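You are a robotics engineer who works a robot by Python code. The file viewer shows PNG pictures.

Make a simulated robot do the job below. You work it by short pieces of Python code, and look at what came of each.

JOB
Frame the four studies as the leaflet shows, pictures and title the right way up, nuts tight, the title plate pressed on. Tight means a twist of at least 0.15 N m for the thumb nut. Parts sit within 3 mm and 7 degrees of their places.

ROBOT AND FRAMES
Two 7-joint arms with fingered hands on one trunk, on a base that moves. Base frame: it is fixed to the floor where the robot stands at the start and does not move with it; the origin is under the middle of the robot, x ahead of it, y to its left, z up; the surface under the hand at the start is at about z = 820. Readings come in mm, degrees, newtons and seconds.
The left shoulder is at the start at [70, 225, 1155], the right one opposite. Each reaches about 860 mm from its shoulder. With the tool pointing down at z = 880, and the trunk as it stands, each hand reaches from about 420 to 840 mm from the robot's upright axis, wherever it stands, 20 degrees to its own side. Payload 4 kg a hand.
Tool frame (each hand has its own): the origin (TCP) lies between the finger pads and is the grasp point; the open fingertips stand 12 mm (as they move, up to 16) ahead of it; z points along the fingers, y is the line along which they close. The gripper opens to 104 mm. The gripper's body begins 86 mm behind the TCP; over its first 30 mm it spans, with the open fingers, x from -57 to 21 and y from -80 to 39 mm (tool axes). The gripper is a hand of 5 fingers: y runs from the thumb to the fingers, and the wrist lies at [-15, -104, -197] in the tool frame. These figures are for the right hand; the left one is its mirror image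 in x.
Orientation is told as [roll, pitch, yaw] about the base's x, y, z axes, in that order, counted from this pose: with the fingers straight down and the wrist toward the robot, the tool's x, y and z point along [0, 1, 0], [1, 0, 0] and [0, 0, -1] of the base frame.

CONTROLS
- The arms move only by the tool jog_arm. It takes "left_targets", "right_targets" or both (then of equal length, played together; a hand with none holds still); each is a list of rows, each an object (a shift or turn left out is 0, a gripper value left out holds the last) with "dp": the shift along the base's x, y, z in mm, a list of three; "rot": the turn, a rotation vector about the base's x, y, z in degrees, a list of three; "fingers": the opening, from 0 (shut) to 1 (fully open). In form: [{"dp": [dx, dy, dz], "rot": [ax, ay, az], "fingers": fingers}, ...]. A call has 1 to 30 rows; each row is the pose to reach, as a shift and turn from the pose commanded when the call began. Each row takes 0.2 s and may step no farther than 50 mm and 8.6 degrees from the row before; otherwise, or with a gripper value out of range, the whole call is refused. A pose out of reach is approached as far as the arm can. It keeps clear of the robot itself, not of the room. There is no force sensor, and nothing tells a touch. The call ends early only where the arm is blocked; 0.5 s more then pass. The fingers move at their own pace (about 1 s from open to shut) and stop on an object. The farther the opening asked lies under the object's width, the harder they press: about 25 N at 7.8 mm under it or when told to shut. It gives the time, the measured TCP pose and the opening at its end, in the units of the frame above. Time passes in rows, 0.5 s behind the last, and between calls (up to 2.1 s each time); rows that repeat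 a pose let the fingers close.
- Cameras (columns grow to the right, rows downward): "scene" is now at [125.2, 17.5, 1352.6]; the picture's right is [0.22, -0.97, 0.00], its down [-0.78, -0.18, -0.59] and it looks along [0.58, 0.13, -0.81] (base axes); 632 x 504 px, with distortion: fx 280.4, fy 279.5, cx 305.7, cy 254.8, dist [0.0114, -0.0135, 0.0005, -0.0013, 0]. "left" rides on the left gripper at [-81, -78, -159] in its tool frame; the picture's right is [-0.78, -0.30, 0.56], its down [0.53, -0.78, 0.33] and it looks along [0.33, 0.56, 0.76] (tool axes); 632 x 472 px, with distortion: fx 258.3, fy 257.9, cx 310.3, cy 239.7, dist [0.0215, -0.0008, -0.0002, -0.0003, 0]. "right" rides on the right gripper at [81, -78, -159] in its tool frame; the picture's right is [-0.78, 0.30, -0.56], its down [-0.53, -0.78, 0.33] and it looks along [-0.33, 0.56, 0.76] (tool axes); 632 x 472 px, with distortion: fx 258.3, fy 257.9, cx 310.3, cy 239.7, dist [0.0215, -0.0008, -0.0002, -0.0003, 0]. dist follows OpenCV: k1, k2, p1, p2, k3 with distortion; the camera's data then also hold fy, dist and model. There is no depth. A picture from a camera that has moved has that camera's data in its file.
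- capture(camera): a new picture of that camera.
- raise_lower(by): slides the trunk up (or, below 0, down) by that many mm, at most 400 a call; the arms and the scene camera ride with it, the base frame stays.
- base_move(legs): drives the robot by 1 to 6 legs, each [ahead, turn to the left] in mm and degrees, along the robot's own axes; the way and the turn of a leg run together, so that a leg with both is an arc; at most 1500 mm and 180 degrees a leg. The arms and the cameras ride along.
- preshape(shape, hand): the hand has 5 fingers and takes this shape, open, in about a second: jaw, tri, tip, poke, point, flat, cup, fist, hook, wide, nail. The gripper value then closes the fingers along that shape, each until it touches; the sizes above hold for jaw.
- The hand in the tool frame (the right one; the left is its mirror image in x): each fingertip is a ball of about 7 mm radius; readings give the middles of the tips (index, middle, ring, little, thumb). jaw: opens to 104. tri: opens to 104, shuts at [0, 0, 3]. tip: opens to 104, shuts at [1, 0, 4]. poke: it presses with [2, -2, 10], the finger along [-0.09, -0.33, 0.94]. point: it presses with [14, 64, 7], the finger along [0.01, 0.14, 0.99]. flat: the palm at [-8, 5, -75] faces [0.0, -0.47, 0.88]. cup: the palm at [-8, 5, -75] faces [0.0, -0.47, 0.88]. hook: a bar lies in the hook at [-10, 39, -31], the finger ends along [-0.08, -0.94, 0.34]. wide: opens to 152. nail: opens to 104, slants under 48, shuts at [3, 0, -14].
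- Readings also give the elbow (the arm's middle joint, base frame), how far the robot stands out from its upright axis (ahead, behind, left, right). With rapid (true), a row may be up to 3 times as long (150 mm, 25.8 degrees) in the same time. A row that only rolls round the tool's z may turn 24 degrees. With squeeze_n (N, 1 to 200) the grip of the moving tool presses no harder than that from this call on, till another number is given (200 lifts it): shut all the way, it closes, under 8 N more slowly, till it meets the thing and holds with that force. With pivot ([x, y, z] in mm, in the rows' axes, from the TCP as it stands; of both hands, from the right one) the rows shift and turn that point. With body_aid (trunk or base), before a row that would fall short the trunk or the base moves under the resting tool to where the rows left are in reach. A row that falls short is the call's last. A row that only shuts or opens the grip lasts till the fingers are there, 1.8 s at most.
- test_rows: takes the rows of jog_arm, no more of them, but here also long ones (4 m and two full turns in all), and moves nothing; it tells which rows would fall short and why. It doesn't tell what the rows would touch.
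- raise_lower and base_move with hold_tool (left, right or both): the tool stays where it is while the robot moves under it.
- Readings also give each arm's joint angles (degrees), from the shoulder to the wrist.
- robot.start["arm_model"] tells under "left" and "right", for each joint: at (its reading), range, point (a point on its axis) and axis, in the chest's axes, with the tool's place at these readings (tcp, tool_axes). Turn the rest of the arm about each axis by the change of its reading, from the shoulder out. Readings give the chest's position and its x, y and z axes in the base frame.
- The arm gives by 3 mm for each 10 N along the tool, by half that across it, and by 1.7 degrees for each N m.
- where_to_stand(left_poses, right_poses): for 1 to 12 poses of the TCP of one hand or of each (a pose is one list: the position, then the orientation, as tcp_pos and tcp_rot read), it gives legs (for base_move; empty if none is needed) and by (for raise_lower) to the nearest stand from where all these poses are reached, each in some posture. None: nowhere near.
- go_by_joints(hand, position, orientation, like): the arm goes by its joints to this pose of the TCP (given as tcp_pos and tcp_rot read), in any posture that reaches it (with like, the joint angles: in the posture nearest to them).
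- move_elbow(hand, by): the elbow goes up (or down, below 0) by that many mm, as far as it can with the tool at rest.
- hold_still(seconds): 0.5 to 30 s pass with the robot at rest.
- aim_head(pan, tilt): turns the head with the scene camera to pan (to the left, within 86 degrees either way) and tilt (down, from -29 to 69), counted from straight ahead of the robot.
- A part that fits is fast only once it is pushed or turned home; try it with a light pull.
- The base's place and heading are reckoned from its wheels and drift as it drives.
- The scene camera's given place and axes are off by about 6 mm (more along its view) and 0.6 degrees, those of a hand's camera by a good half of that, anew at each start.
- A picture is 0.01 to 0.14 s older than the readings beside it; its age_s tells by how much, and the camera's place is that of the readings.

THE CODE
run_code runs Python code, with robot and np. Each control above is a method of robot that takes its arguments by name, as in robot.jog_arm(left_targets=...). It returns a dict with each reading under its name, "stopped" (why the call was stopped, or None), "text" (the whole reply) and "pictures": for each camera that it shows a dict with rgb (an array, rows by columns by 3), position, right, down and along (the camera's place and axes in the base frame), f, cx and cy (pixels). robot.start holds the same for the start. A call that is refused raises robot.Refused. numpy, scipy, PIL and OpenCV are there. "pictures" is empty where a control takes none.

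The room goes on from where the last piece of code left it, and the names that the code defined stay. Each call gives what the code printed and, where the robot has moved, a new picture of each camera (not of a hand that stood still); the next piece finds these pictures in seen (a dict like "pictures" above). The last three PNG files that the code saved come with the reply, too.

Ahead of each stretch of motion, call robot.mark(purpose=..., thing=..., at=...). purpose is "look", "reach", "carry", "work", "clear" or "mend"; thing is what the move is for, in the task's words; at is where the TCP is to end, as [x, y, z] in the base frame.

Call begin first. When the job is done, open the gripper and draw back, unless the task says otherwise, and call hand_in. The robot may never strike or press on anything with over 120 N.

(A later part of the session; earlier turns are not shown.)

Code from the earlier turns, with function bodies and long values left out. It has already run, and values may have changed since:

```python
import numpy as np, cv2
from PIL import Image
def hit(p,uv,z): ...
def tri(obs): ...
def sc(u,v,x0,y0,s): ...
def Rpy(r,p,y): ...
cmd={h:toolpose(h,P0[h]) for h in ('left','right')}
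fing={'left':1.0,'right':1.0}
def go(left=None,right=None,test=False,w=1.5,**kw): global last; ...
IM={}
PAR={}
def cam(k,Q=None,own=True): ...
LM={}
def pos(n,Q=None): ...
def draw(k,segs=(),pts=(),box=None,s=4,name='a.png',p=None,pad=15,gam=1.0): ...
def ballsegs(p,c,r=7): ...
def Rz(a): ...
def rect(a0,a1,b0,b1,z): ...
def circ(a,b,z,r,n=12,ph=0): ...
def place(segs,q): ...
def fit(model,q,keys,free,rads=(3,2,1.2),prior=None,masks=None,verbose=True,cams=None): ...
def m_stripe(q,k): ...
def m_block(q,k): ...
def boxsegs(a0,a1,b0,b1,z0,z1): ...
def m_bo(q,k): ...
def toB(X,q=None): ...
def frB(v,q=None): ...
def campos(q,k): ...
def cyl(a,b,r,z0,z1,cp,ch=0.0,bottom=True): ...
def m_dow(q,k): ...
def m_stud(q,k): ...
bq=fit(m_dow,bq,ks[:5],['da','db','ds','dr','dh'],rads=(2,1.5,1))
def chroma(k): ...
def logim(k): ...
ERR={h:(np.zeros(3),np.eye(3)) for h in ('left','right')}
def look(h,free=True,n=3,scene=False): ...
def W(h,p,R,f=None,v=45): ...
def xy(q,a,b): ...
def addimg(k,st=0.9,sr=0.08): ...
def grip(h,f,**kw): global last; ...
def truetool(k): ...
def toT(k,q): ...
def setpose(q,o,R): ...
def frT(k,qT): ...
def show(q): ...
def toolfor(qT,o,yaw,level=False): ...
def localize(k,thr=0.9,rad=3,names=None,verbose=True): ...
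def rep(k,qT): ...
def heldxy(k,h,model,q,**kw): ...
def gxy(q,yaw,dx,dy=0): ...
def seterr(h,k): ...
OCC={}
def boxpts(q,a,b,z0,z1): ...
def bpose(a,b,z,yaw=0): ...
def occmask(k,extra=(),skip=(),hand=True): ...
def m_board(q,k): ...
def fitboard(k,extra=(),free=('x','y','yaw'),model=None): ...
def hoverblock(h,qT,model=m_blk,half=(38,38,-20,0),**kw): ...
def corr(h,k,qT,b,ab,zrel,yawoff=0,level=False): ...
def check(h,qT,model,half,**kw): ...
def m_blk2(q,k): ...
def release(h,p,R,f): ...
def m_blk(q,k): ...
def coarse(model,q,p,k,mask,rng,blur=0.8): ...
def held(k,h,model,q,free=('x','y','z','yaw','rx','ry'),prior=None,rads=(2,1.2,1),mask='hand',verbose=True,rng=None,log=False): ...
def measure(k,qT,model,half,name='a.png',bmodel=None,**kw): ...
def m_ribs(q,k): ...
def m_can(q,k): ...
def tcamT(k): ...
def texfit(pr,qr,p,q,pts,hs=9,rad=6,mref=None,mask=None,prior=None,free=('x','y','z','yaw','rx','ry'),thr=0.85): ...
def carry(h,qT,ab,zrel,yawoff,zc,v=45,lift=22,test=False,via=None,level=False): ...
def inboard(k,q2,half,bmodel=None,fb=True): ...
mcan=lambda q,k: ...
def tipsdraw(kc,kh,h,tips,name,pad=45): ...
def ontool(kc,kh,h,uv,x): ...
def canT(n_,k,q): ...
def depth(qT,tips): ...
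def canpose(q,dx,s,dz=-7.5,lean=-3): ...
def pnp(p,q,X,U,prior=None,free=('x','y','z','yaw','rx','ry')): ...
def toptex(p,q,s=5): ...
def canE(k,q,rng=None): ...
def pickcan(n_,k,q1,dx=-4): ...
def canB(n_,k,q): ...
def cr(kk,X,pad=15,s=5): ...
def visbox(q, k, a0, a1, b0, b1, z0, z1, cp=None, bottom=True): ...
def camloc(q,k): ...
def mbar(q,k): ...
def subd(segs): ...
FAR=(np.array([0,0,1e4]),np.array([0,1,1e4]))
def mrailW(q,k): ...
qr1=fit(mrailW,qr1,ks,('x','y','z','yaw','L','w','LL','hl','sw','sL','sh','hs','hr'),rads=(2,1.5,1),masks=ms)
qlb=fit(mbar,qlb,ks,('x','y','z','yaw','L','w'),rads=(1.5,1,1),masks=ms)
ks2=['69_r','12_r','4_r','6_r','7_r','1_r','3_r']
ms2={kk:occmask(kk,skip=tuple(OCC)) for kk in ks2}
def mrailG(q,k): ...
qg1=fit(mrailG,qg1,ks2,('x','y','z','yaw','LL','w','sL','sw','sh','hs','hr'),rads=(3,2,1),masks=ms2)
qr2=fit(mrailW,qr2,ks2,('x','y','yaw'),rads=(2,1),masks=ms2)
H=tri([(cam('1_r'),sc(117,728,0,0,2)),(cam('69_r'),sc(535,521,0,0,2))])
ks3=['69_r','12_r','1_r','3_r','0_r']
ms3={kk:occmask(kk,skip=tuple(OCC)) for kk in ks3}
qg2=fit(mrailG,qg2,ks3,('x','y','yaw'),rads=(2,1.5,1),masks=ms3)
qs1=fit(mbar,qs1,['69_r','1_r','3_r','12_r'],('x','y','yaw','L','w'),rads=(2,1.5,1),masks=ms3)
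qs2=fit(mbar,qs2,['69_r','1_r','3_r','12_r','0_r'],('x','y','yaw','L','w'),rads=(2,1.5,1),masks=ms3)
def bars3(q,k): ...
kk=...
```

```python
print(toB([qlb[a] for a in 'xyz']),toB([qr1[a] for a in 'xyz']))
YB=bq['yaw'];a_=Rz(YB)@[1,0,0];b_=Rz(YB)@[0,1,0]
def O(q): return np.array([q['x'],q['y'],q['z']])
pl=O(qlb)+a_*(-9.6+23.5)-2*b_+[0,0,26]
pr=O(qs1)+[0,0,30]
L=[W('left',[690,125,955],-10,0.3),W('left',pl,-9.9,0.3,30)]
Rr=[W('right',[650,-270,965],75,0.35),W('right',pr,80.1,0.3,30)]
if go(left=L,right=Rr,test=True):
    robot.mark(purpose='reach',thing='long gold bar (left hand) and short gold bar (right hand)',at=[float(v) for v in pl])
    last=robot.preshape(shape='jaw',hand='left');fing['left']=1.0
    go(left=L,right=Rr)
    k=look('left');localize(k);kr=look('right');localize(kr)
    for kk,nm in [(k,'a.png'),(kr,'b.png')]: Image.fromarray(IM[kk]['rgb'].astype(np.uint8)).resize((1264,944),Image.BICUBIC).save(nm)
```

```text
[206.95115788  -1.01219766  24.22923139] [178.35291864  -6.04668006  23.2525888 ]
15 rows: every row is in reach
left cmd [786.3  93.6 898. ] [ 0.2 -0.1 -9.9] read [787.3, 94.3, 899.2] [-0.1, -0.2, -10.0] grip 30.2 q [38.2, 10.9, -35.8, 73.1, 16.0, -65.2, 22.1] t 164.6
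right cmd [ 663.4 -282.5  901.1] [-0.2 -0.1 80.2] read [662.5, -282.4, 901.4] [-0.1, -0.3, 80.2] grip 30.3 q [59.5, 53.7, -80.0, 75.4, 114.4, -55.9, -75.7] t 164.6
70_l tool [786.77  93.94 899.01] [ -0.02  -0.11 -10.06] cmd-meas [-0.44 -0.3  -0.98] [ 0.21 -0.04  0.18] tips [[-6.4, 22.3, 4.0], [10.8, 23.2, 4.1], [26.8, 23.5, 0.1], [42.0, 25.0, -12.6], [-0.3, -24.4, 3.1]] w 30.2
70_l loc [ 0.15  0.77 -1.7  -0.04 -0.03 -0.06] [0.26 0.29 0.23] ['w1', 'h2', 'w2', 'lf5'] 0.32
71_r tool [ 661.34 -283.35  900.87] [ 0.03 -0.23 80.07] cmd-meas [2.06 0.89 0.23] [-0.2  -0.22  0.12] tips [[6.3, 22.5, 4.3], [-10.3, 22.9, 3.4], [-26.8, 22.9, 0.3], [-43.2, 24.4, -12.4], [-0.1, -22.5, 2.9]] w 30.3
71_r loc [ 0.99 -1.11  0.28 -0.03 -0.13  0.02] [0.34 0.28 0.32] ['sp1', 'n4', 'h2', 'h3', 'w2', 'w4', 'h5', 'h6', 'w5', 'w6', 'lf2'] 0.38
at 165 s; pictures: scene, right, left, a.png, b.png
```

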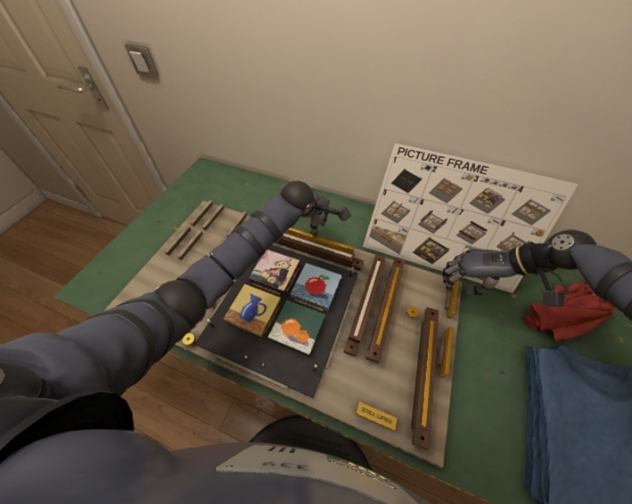

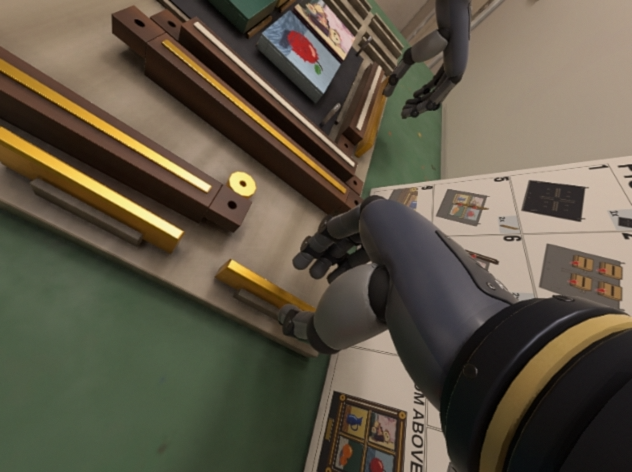

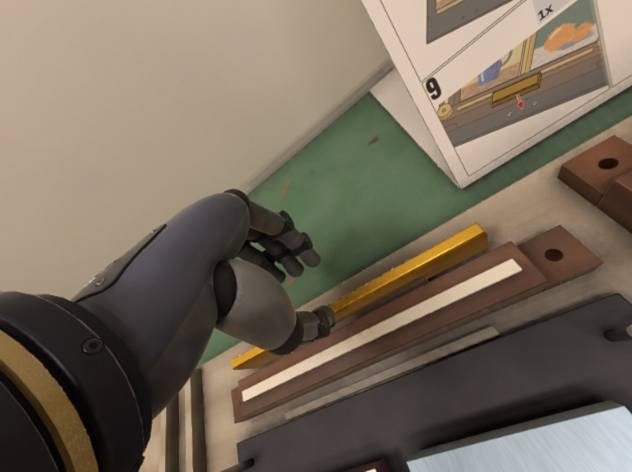

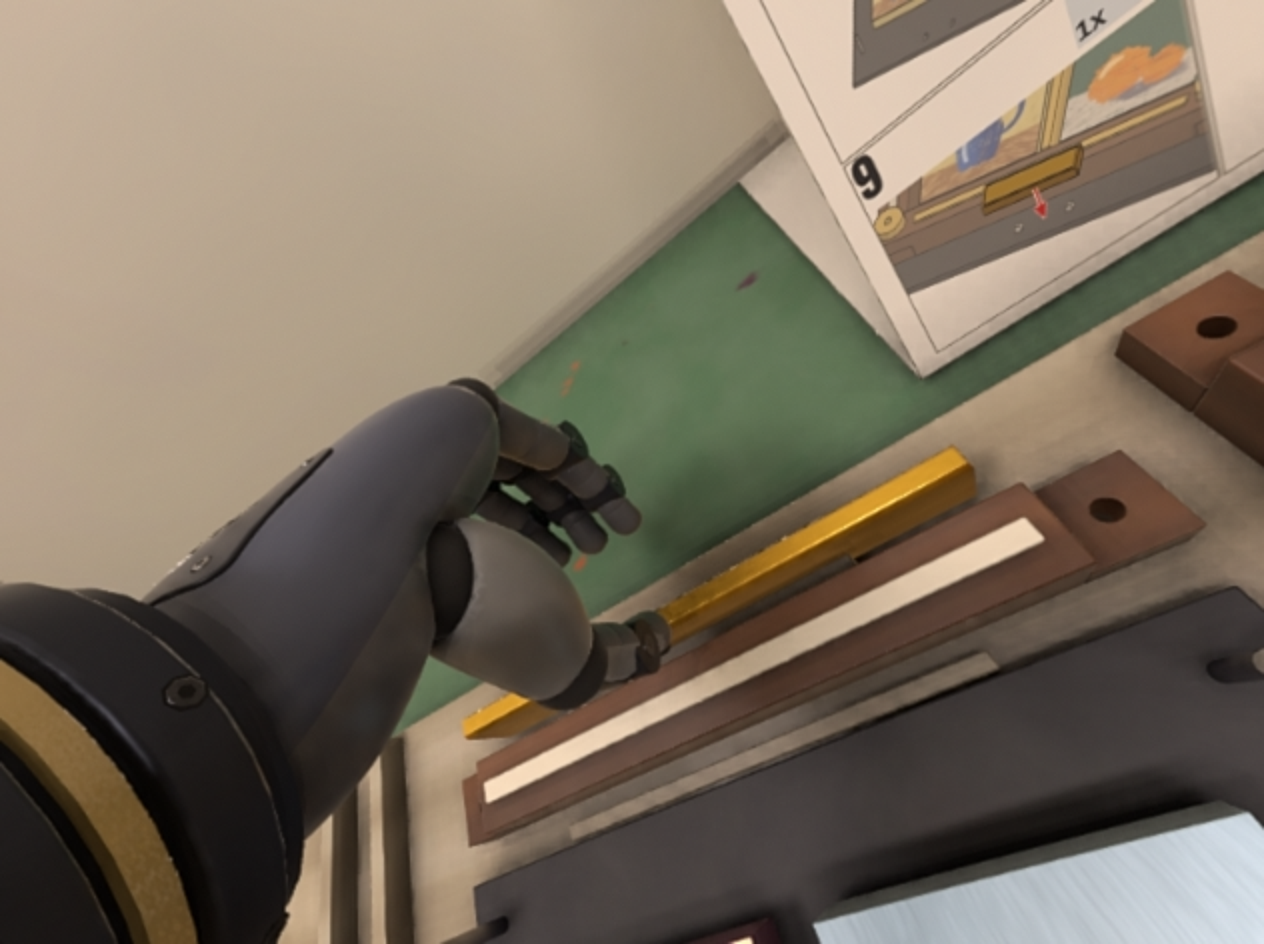

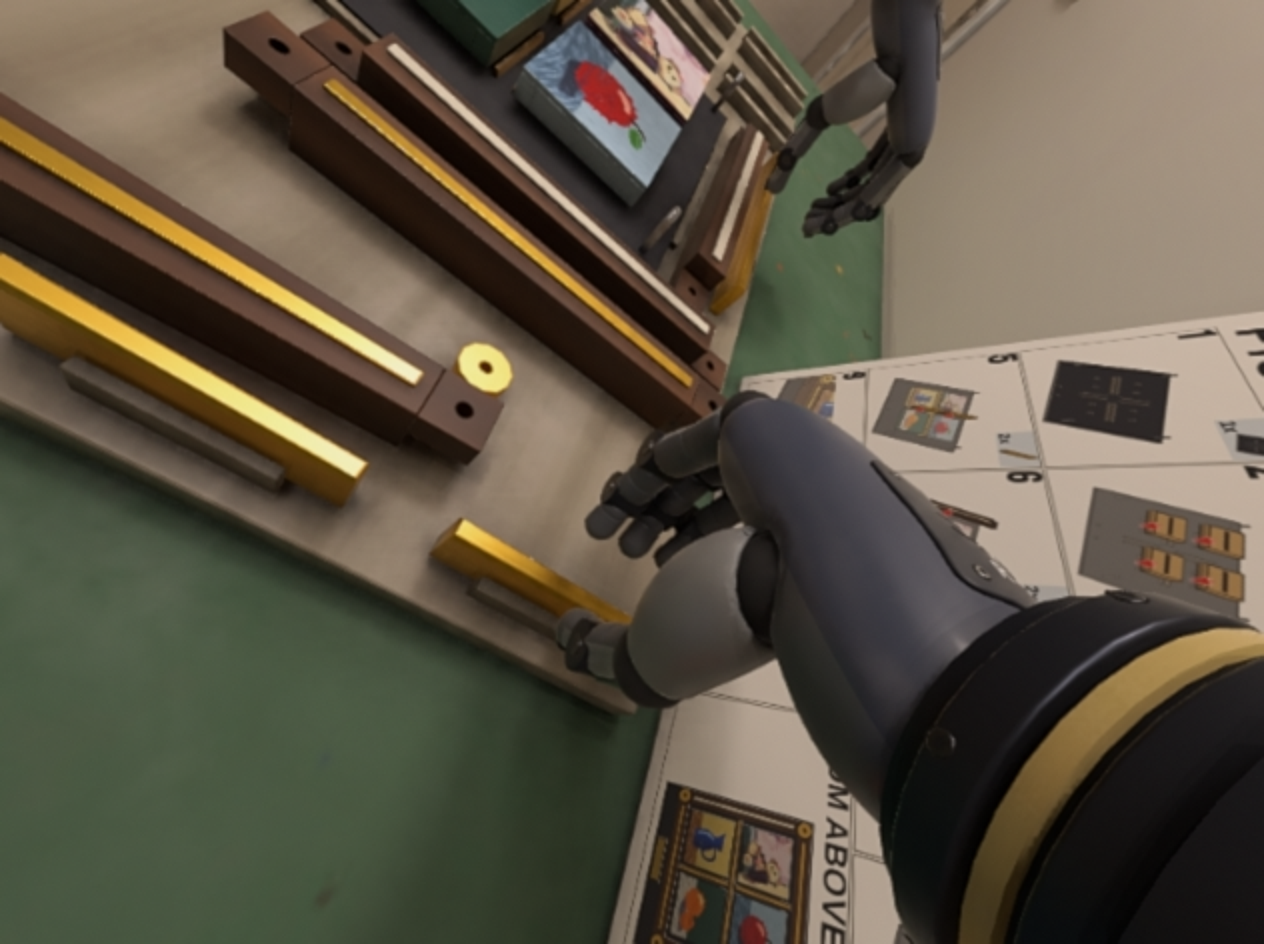

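```python
def mbarS(q,k):
    # silhouette-only edges of a bar (robust to the bevel highlights)
    c=camloc(q,k);lo=[-q['L'],-q['w'],-q['H']];hi=[q['L'],q['w'],0]
    vis={(i,s):(c[i]>hi[i] if s else c[i]<lo[i]) for i in range(3) for s in (0,1)}
    out=[]
    for ax in range(3):
        o=[i for i in range(3) if i!=ax]
        for s0 in (0,1):
            for s1 in (0,1):
                P=np.zeros(3);P[o[0]]=(lo,hi)[s0][o[0]];P[o[1]]=(lo,hi)[s1][o[1]]
                A=P.copy();B=P.copy();A[ax]=lo[ax];B[ax]=hi[ax]
                ok=vis[(o[0],s0)]!=vis[(o[1],s1)]
                n=(8 if q['L']>100 else 4) if ax==0 else 1
                for i in range(n):
                    sA,sB=A+(B-A)*i/n,A+(B-A)*(i+1)/n
                    sup=ax==0 and s1==0 and 0<i<n-1 and q.get('sup',True)
                    out.append((sA,sB) if ok and not sup else FAR)
    return out
ks3=['69_r','1_r','3_r','71_r'];ms3={kk:occmask(kk,skip=tuple(OCC)) for kk in ks3}
qs1=fit(mbarS,dict(qs1,H=31,L=56,z=870.5),ks3,('x','y','z','yaw','L','w','H'),rads=(2,1.5,1),masks=ms3)
qs2=fit(mbarS,dict(qs2,H=31,L=56,z=870.5),ks3,('x','y','z','yaw','L','w','H'),rads=(2,1.5,1),masks=ms3)
ks=['53_l','8_r','69_r','43_l','57_l','68_l','44_l','70_l'];ms={kk:occmask(kk,skip=tuple(OCC)) for kk in ks}
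q=fit(mrailW,qr1,['70_l'],('x','y','z','yaw'),rads=(2,1.5,1),masks=ms)
def nf(segs): return [s for s in segs if s[0][2]<5000]
draw('71_r',nf(place(mbarS(qs1,'71_r'),qs1)+place(mbarS(qs2,'71_r'),qs2)),box=(0,110,330,350),s=4,name='a.png')
draw('70_l',nf(place(mrailW(qr1,'70_l'),qr1)+place(mbarS(dict(qlb,H=32),'70_l'),qlb)),box=(220,210,610,430),s=3,name='b.png')
t,R=truetool('70_l');tips=[t+R@np.array(x) for x in last['left_fingertips']]
segs=sum([list(ballsegs(cam('71_r'),x)) for x in tips],[])
draw('71_r',segs+nf(place(mrailW(qr1,'71_r'),qr1)+place(mbarS(dict(qlb,H=32),'71_r'),qlb)),box=(325,40,450,170),s=8,name='c.png')
```

```text
{'x': (667.41, 0.17), 'y': (-283.3, 0.04), 'z': (868.13, 0.23), 'yaw': (-9.86, 0.05), 'L': (56.99, 0.16), 'w': (4.09, 0.05), 'H': (31.28, 0.55)} {'69_r': (21, 0.43), '1_r': (93, 0.16), '3_r': (89, 0.14), '71_r': (64, 0.21)}
{'x': (519.59, 0.18), 'y': (-257.32, 0.06), 'z': (868.13, 0.17), 'yaw': (-9.84, 0.05), 'L': (55.89, 0.19), 'w': (4.22, 0.04), 'H': (31.33, 0.35)} {'69_r': (38, 0.65), '1_r': (47, 0.51), '3_r': (46, 0.14), '71_r': (140, 0.08)}
{'x': (744.48, 0.02), 'y': (97.77, 0.03), 'z': (869.81, 0.08), 'yaw': (79.97, 0.01)} {'70_l': (600, 0.22)}
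a.png box (0, 110, 330, 350) scale 4
b.png box (220, 210, 610, 430) scale 3
c.png box (325, 40, 450, 170) scale 8
at 165 s; pictures: a.png, b.png, c.png
```

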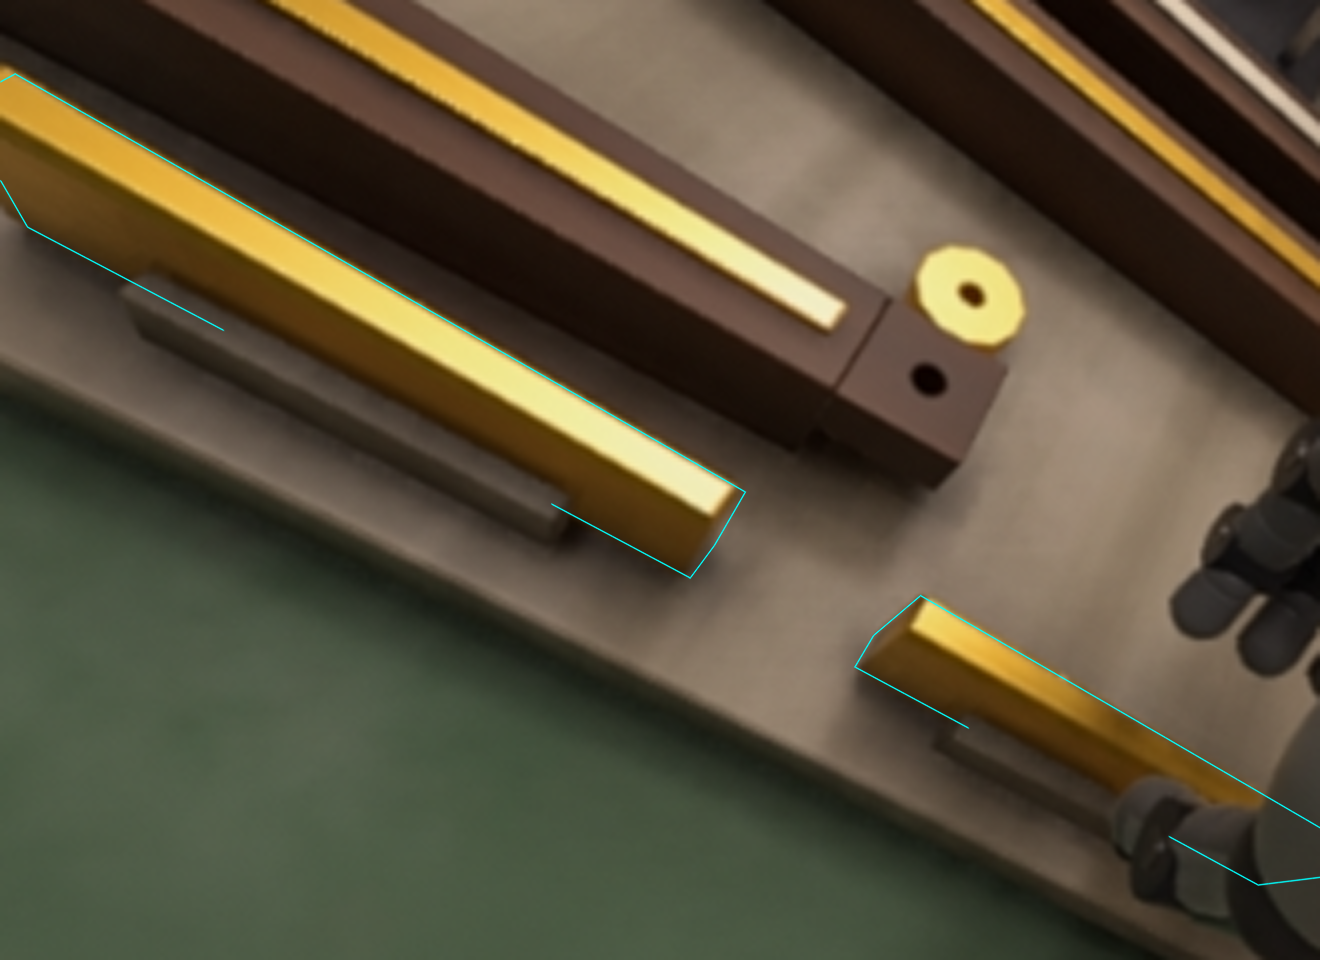

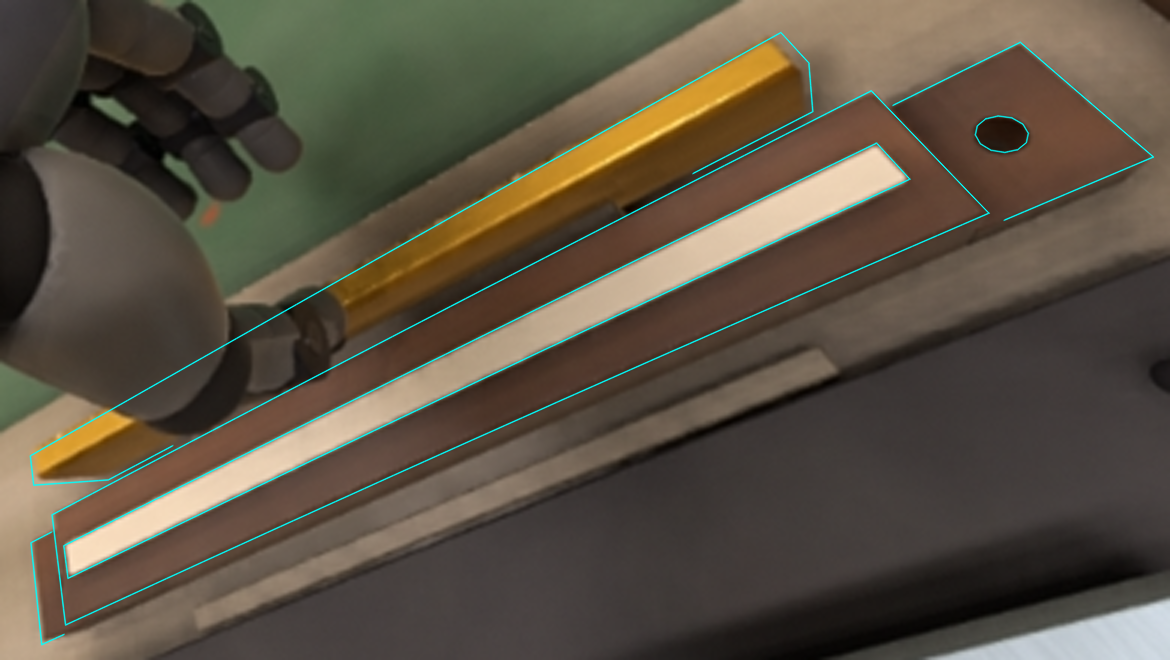

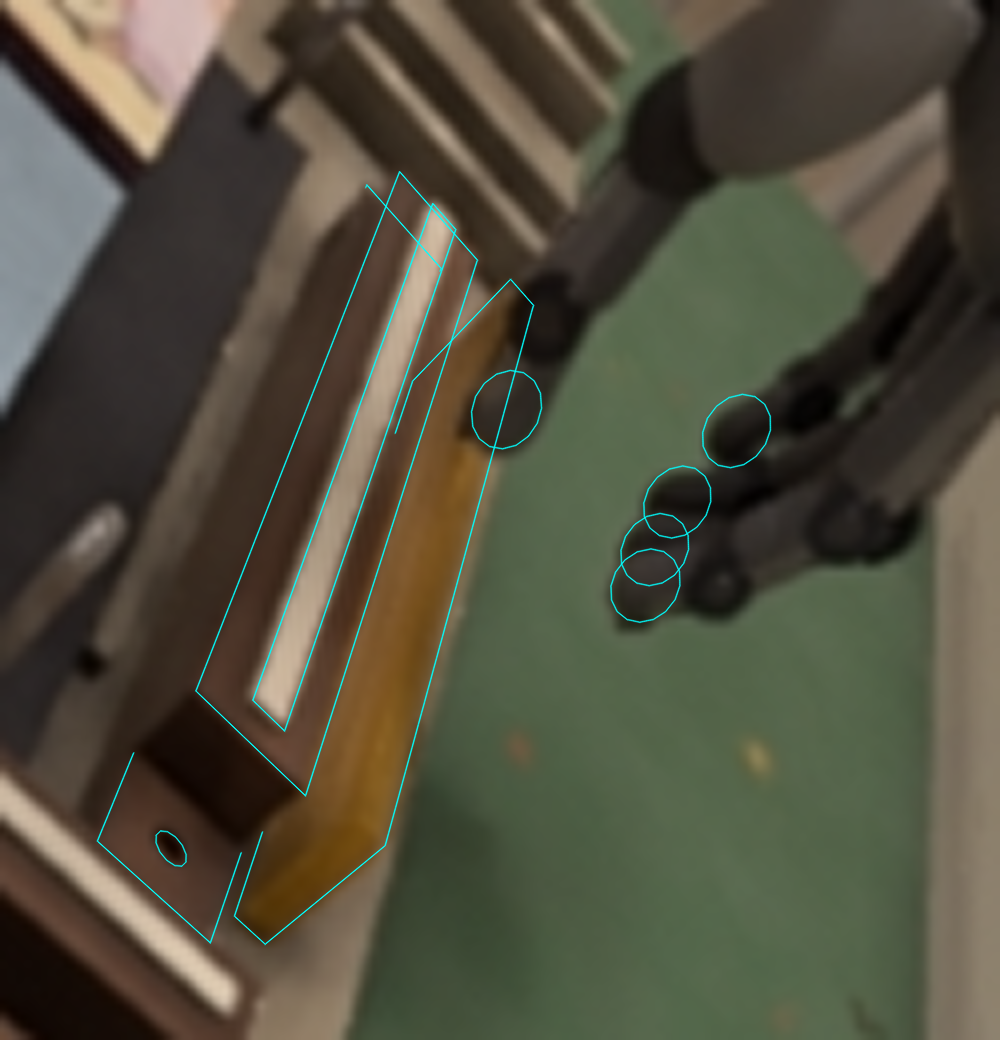

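```python
OCC['r1']=boxpts(qr1,118.5,14.5,-32,3)
ks=['53_l','8_r','69_r','43_l','57_l','44_l','70_l','71_r'];ms={kk:occmask(kk,skip=tuple(x for x in OCC if x!='r1')) for kk in ks}
def mbarT(q,k): return mbarS(dict(q,H=q['z']-839.0),k)
qlb=fit(mbarT,dict(qlb,z=870,L=117),ks,('x','y','z','yaw','L','w'),rads=(2,1.5,1),masks=ms)
qs1=fit(mbarT,qs1,ks3,('x','y','z','yaw','L','w'),rads=(2,1.5,1),masks=ms3)
qs2=fit(mbarT,qs2,ks3,('x','y','z','yaw','L','w'),rads=(2,1.5,1),masks=ms3)
print(toB(O(qlb)),toB(O(qr1)))
draw('70_l',nf(place(mbarT(qlb,'70_l'),qlb)),box=(380,210,520,300),s=8,name='b.png')
draw('71_r',nf(place(mbarT(qlb,'71_r'),qlb)),box=(335,60,410,170),s=8,name='c.png')
draw('53_l',nf(place(mbarT(qlb,'53_l'),qlb)),box=(410,130,520,220),s=8,name='a.png')
```

```text
{'x': (773.97, 0.07), 'y': (97.86, 0.09), 'z': (871.37, 0.06), 'yaw': (80.04, 0.02), 'L': (117.18, 0.09), 'w': (3.92, 0.08)} {'53_l': (101, 0.08), '8_r': (98, 0.28), '69_r': (71, 0.04), '43_l': (41, 0.27), '57_l': (87, 0.09), '44_l': (85, 0.25), '70_l': (101, 0.24), '71_r': (27, 0.46)}
{'x': (667.73, 0.16), 'y': (-283.28, 0.04), 'z': (867.61, 0.22), 'yaw': (-9.92, 0.05), 'L': (57.05, 0.16), 'w': (4.22, 0.04)} {'69_r': (20, 0.43), '1_r': (95, 0.13), '3_r': (92, 0.15), '71_r': (55, 0.23)}
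{'x': (519.7, 0.18), 'y': (-257.42, 0.06), 'z': (868.29, 0.17), 'yaw': (-9.75, 0.05), 'L': (55.87, 0.18), 'w': (4.25, 0.04)} {'69_r': (39, 0.48), '1_r': (41, 0.55), '3_r': (52, 0.18), '71_r': (126, 0.11)}
[207.45149828  -0.95689655  24.06836777] [178.35291864  -6.04668006  23.2525888 ]
b.png box (380, 210, 520, 300) scale 8
c.png box (335, 60, 410, 170) scale 8
a.png box (410, 130, 520, 220) scale 8
at 165 s; pictures: b.png, c.png, a.png
```

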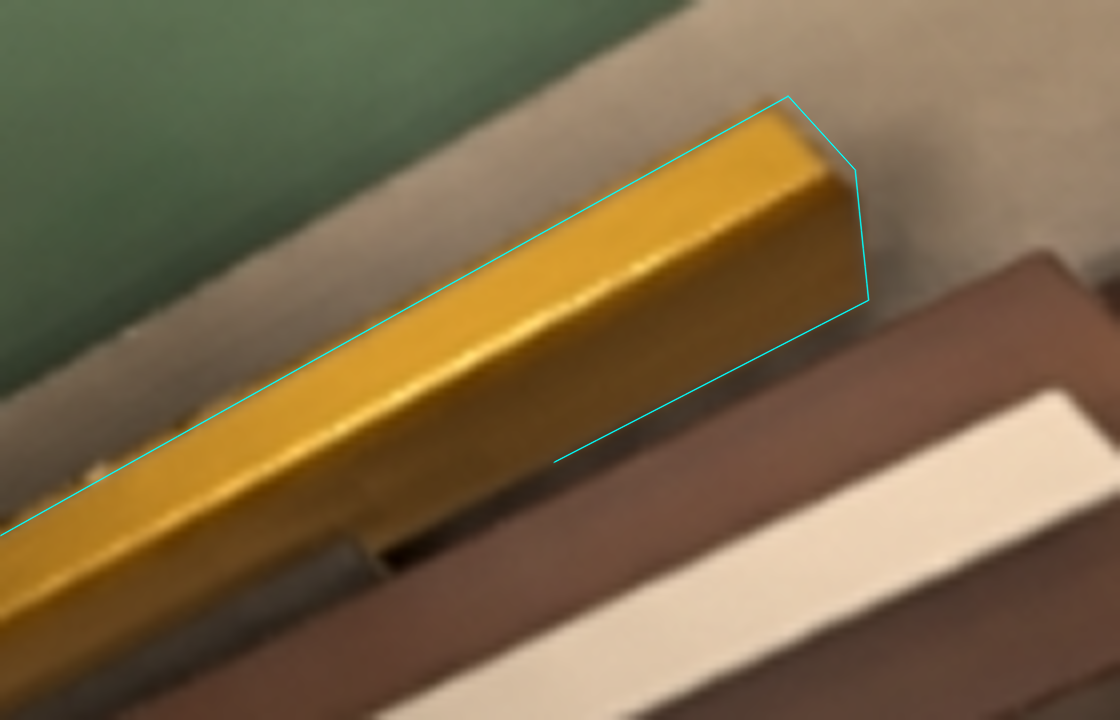

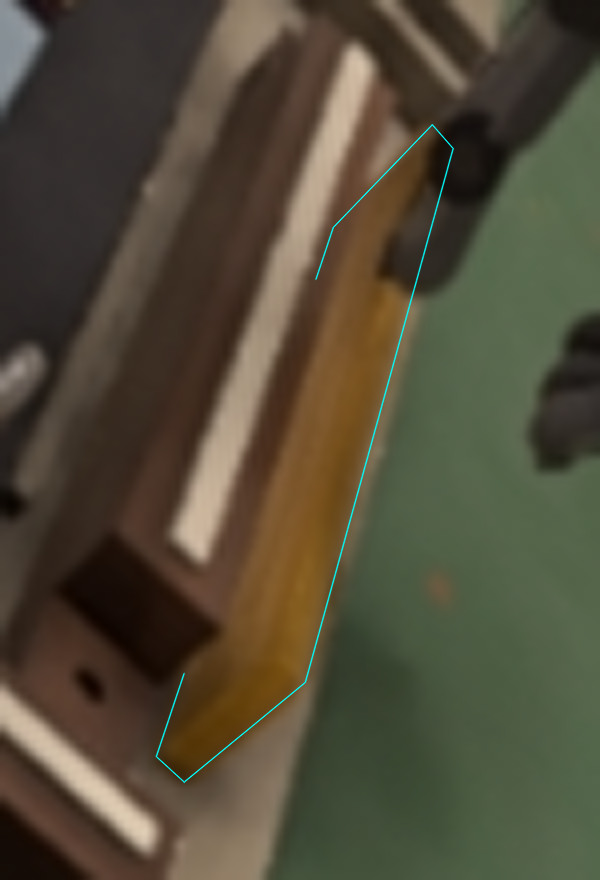

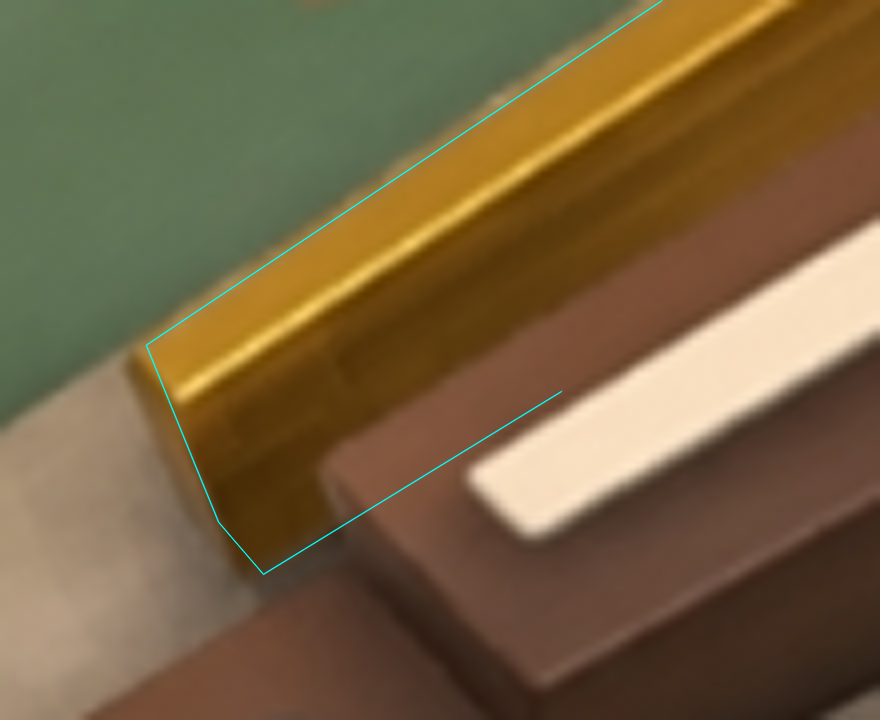

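```python
qlb.update(x=774.1,y=97.85,z=871.3,L=118.3,w=5.0,H=32)
t,R=truetool('70_l');t=t+[0,0,0.5];ERR['left']=(cmd['left'][0]-t,cmd['left'][1]@R.T);print(ERR['left'][0])
th=np.array([0,-23.8,3.1]);Rl=Rpy(0,0,-9.95)
def tcp_for(ball,R=Rl,off=th): return np.array(ball)-R@off
B1=frB([199.3,-3,871+5.8-847.3]);B2=frB([192.0,-3,871+5.2-847.3])
robot.mark(purpose='work',thing='far white rail: ease it away from the long gold bar',at=[float(v) for v in tcp_for(B2)])
go(left=[W('left',tcp_for(B1)+[0,0,5],Rl,None,8),W('left',tcp_for(B1),Rl,None,3),W('left',tcp_for(B2),Rl,None,2.5)],w=0.3)
k=look('left',free=False);kr=look('right',free=False)
for a in 'tr':
    for i in range(3): PAR[f'{kr}{a}{i}']=PAR[f'71_r{a}{i}']
draw(kr,nf(place(mrailW(qr1,kr),qr1)+place(mbarS(qlb,kr),qlb)),box=(325,40,450,170),s=8,name='a.png')
draw(k,nf(place(mrailW(qr1,k),qr1)+place(mbarS(qlb,k),qlb)),box=(210,150,632,430),s=3,name='b.png')
```

```text
[-0.74114785 -0.85642422  0.21604263]
left cmd [781.1  93.6 879.5] [ 0.2  0.  -9.7] read [782.8, 94.7, 879.4] [0.4, 0.0, -10.0] grip 30.3 q [36.7, 10.8, -36.2, 71.9, 14.7, -63.0, 22.3] t 166.4
72_l tool [782.96  95.02 879.37] [ 0.43 -0.04 -9.93] cmd-meas [-1.87 -1.47  0.14] [-0.17  0.11  0.22] tips [[-6.4, 22.3, 4.0], [10.8, 23.2, 4.1], [26.8, 23.5, 0.1], [42.0, 25.0, -12.6], [-0.5, -22.1, 3.2]] w 30.3
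73_r tool [ 661.33 -283.69  900.95] [-0.02 -0.16 79.99] cmd-meas [2.07 1.22 0.15] [-0.12 -0.18  0.19] tips [[6.3, 22.5, 4.3], [-10.3, 22.9, 3.4], [-26.8, 22.9, 0.3], [-43.2, 24.4, -12.4], [-0.1, -22.5, 2.9]] w 31.0
a.png box (325, 40, 450, 170) scale 8
b.png box (210, 150, 632, 430) scale 3
at 166 s; pictures: scene, left, a.png, b.png
```

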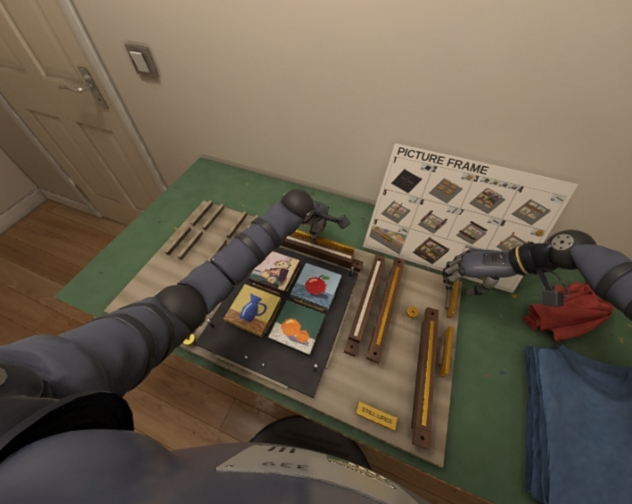

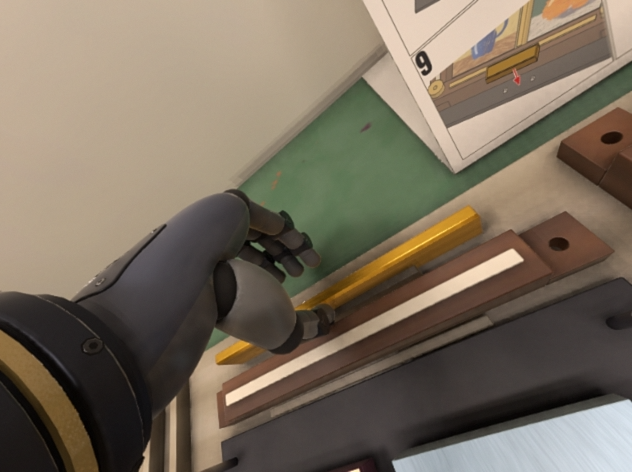

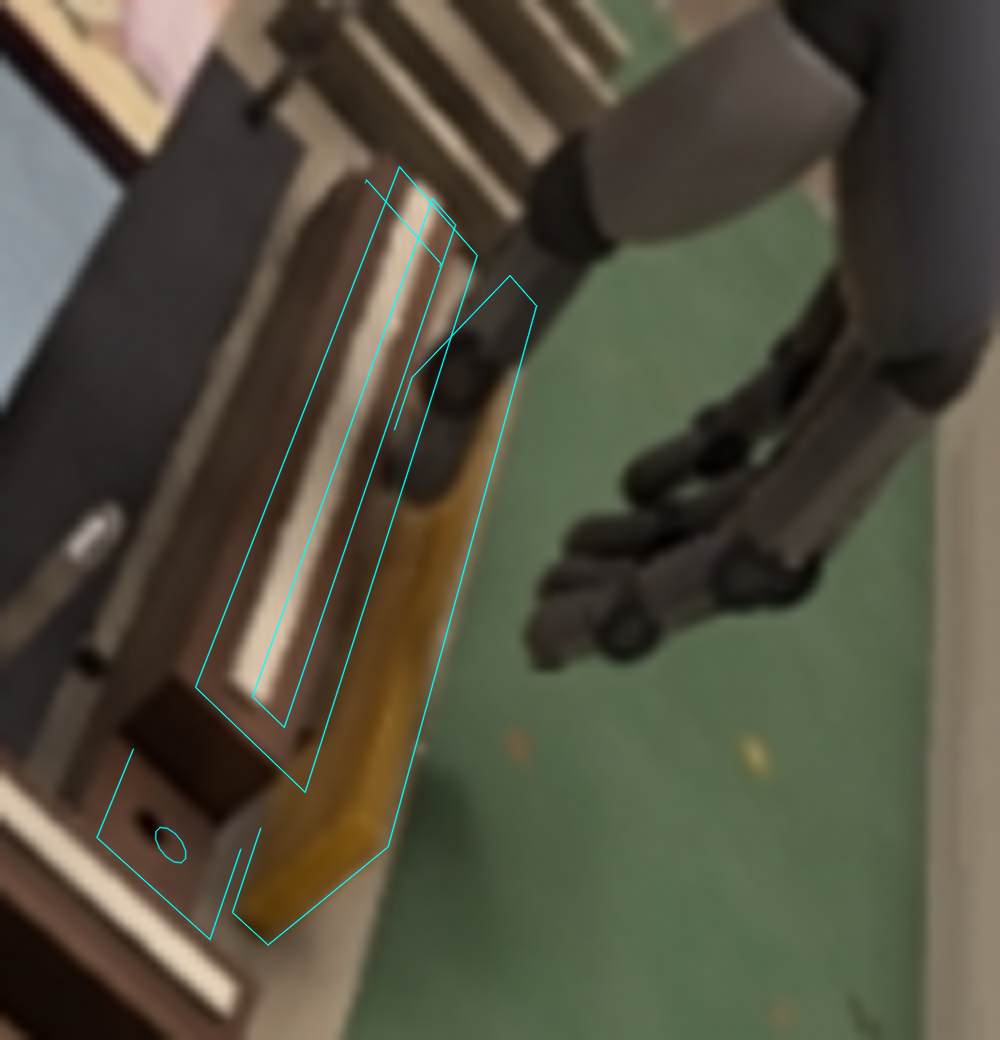

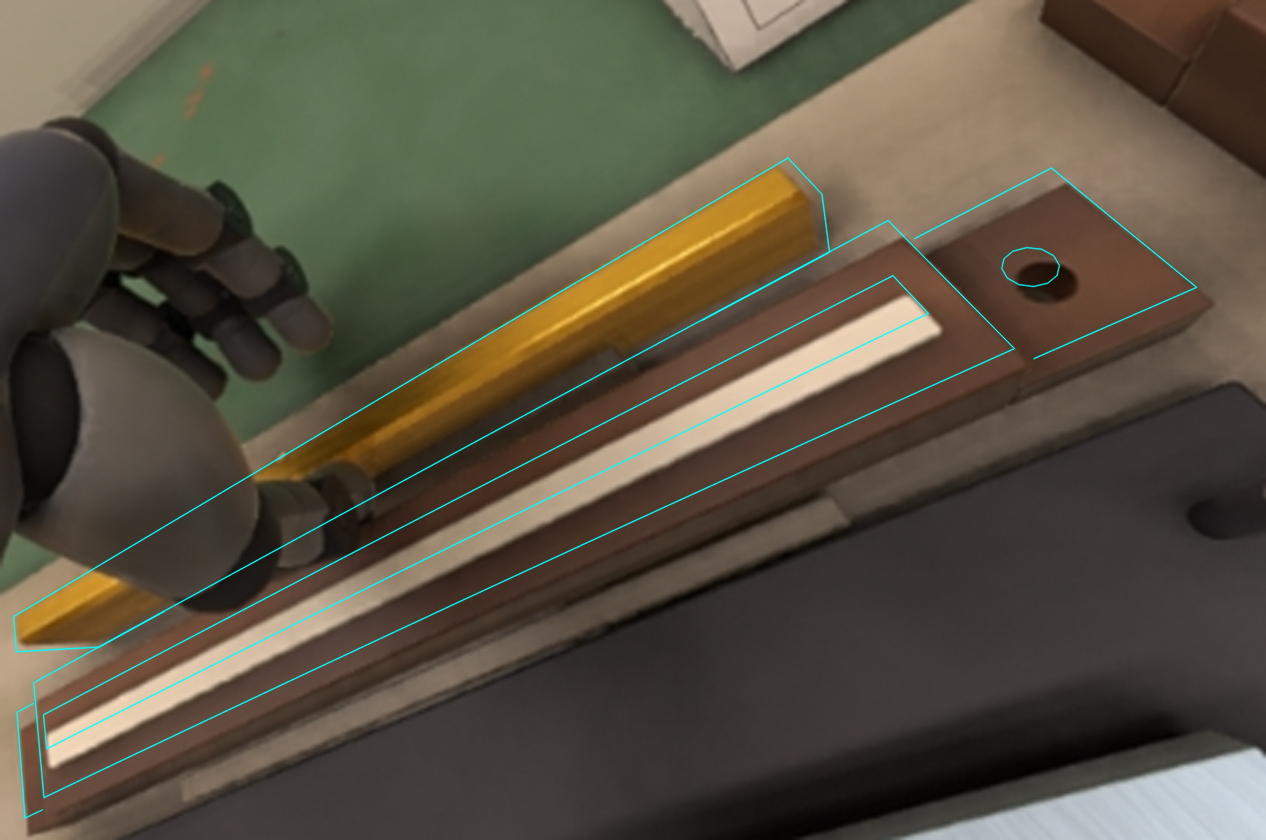

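```python
for n_ in ['h1','w1','h2','w2']: LM[n_]['gone']=True
print({n_:pos(n_).round(0).tolist() for n_ in LM if not LM[n_].get('gone')})
B3=frB([189.3,-3,871+3.0-847.3])
zg=871.3-4.3
def thoff(f): return np.array([0,-8-52.6*f,3.1])
T4=tcp_for(frB([193.0,-3,zg-847.3]),off=thoff(0.14))
robot.mark(purpose='reach',thing='long gold bar',at=[float(v) for v in T4])
go(left=[W('left',tcp_for(B3),Rl,None,2.5),W('left',tcp_for(frB([193.0,-3,zg+4-847.3]),off=thoff(0.22)),Rl,0.22,3),W('left',T4,Rl,0.14,3)],w=0.3)
k=look('left',free=False);kr=look('right',free=False)
for a in 'tr':
    for i in range(3): PAR[f'{kr}{a}{i}']=PAR[f'71_r{a}{i}']
t,R=truetool(k);print([toB(t+R@np.array(x)).round(1) for x in last['left_fingertips']])
draw(kr,nf(place(mbarS(qlb,kr),qlb)),box=(325,40,450,170),s=8,name='a.png')
draw(k,nf(place(mbarS(qlb,k),qlb)),box=(210,150,632,430),s=3,name='b.png')
```

```text
{'n1': [551.0, 356.0, 852.0], 'n2': [520.0, 323.0, 852.0], 'n3': [420.0, 332.0, 852.0], 'sp1': [857.0, 149.0, 818.0], 'n4': [604.0, -184.0, 851.0], 'h3': [745.0, -91.0, 854.0], 'h4': [735.0, -142.0, 871.0], 'w3': [723.0, -87.0, 874.0], 'w4': [714.0, -138.0, 874.0], 'h5': [482.0, -44.0, 854.0], 'h6': [473.0, -96.0, 871.0], 'w5': [503.0, -49.0, 873.0], 'w6': [494.0, -101.0, 873.0], 'ttl': [358.0, -111.0, 849.0], 'lf0': [886.0, -219.0, 1014.0], 'lf1': [867.0, -319.0, 1012.0], 'lf2': [859.0, -111.0, 937.0], 'lf3': [842.0, -213.0, 937.0], 'lf4': [824.0, -312.0, 937.0], 'lf5': [819.0, -105.0, 866.0], 'lf6': [797.0, -231.0, 866.0], 'lf7': [770.0, -377.0, 863.0], 'lf8': [913.0, -250.0, 1071.0], 'lf9': [846.0, -438.0, 1012.0]}
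left cmd [773.8  94.8 870.3] [ 0.2  0.  -9.7] read [774.7, 97.2, 874.1] [0.5, -0.2, -10.0] grip 16.5 q [35.3, 11.3, -36.2, 73.3, 14.2, -62.6, 22.8] t 167.9
74_l tool [773.46  96.83 875.28] [ 0.35 -0.2  -9.93] cmd-meas [ 0.31 -1.99 -4.96] [-0.06  0.25  0.22] tips [[-6.5, 11.6, 3.3], [10.5, 14.4, 2.3], [26.7, 11.5, 0.1], [42.4, 13.7, -12.6], [-1.2, -9.1, 0.8]] w 16.5
75_r tool [ 662.4  -282.71  901.1 ] [-0.1  -0.26 80.07] cmd-meas [ 0.99  0.24 -0.  ] [-0.21 -0.09  0.11] tips [[6.3, 22.5, 4.3], [-10.3, 22.9, 3.4], [-26.8, 22.9, 0.3], [-43.2, 24.4, -12.4], [-0.1, -22.5, 2.9]] w 31.0
[array([218.7,  -8.5,  24.7]), array([221.5,   8.5,  25.8]), array([218.6,  24.6,  28.1]), array([220.8,  40.3,  40.9]), array([198. ,  -3.3,  27.1])]
a.png box (325, 40, 450, 170) scale 8
b.png box (210, 150, 632, 430) scale 3
at 168 s; pictures: scene, left, a.png, b.png
```

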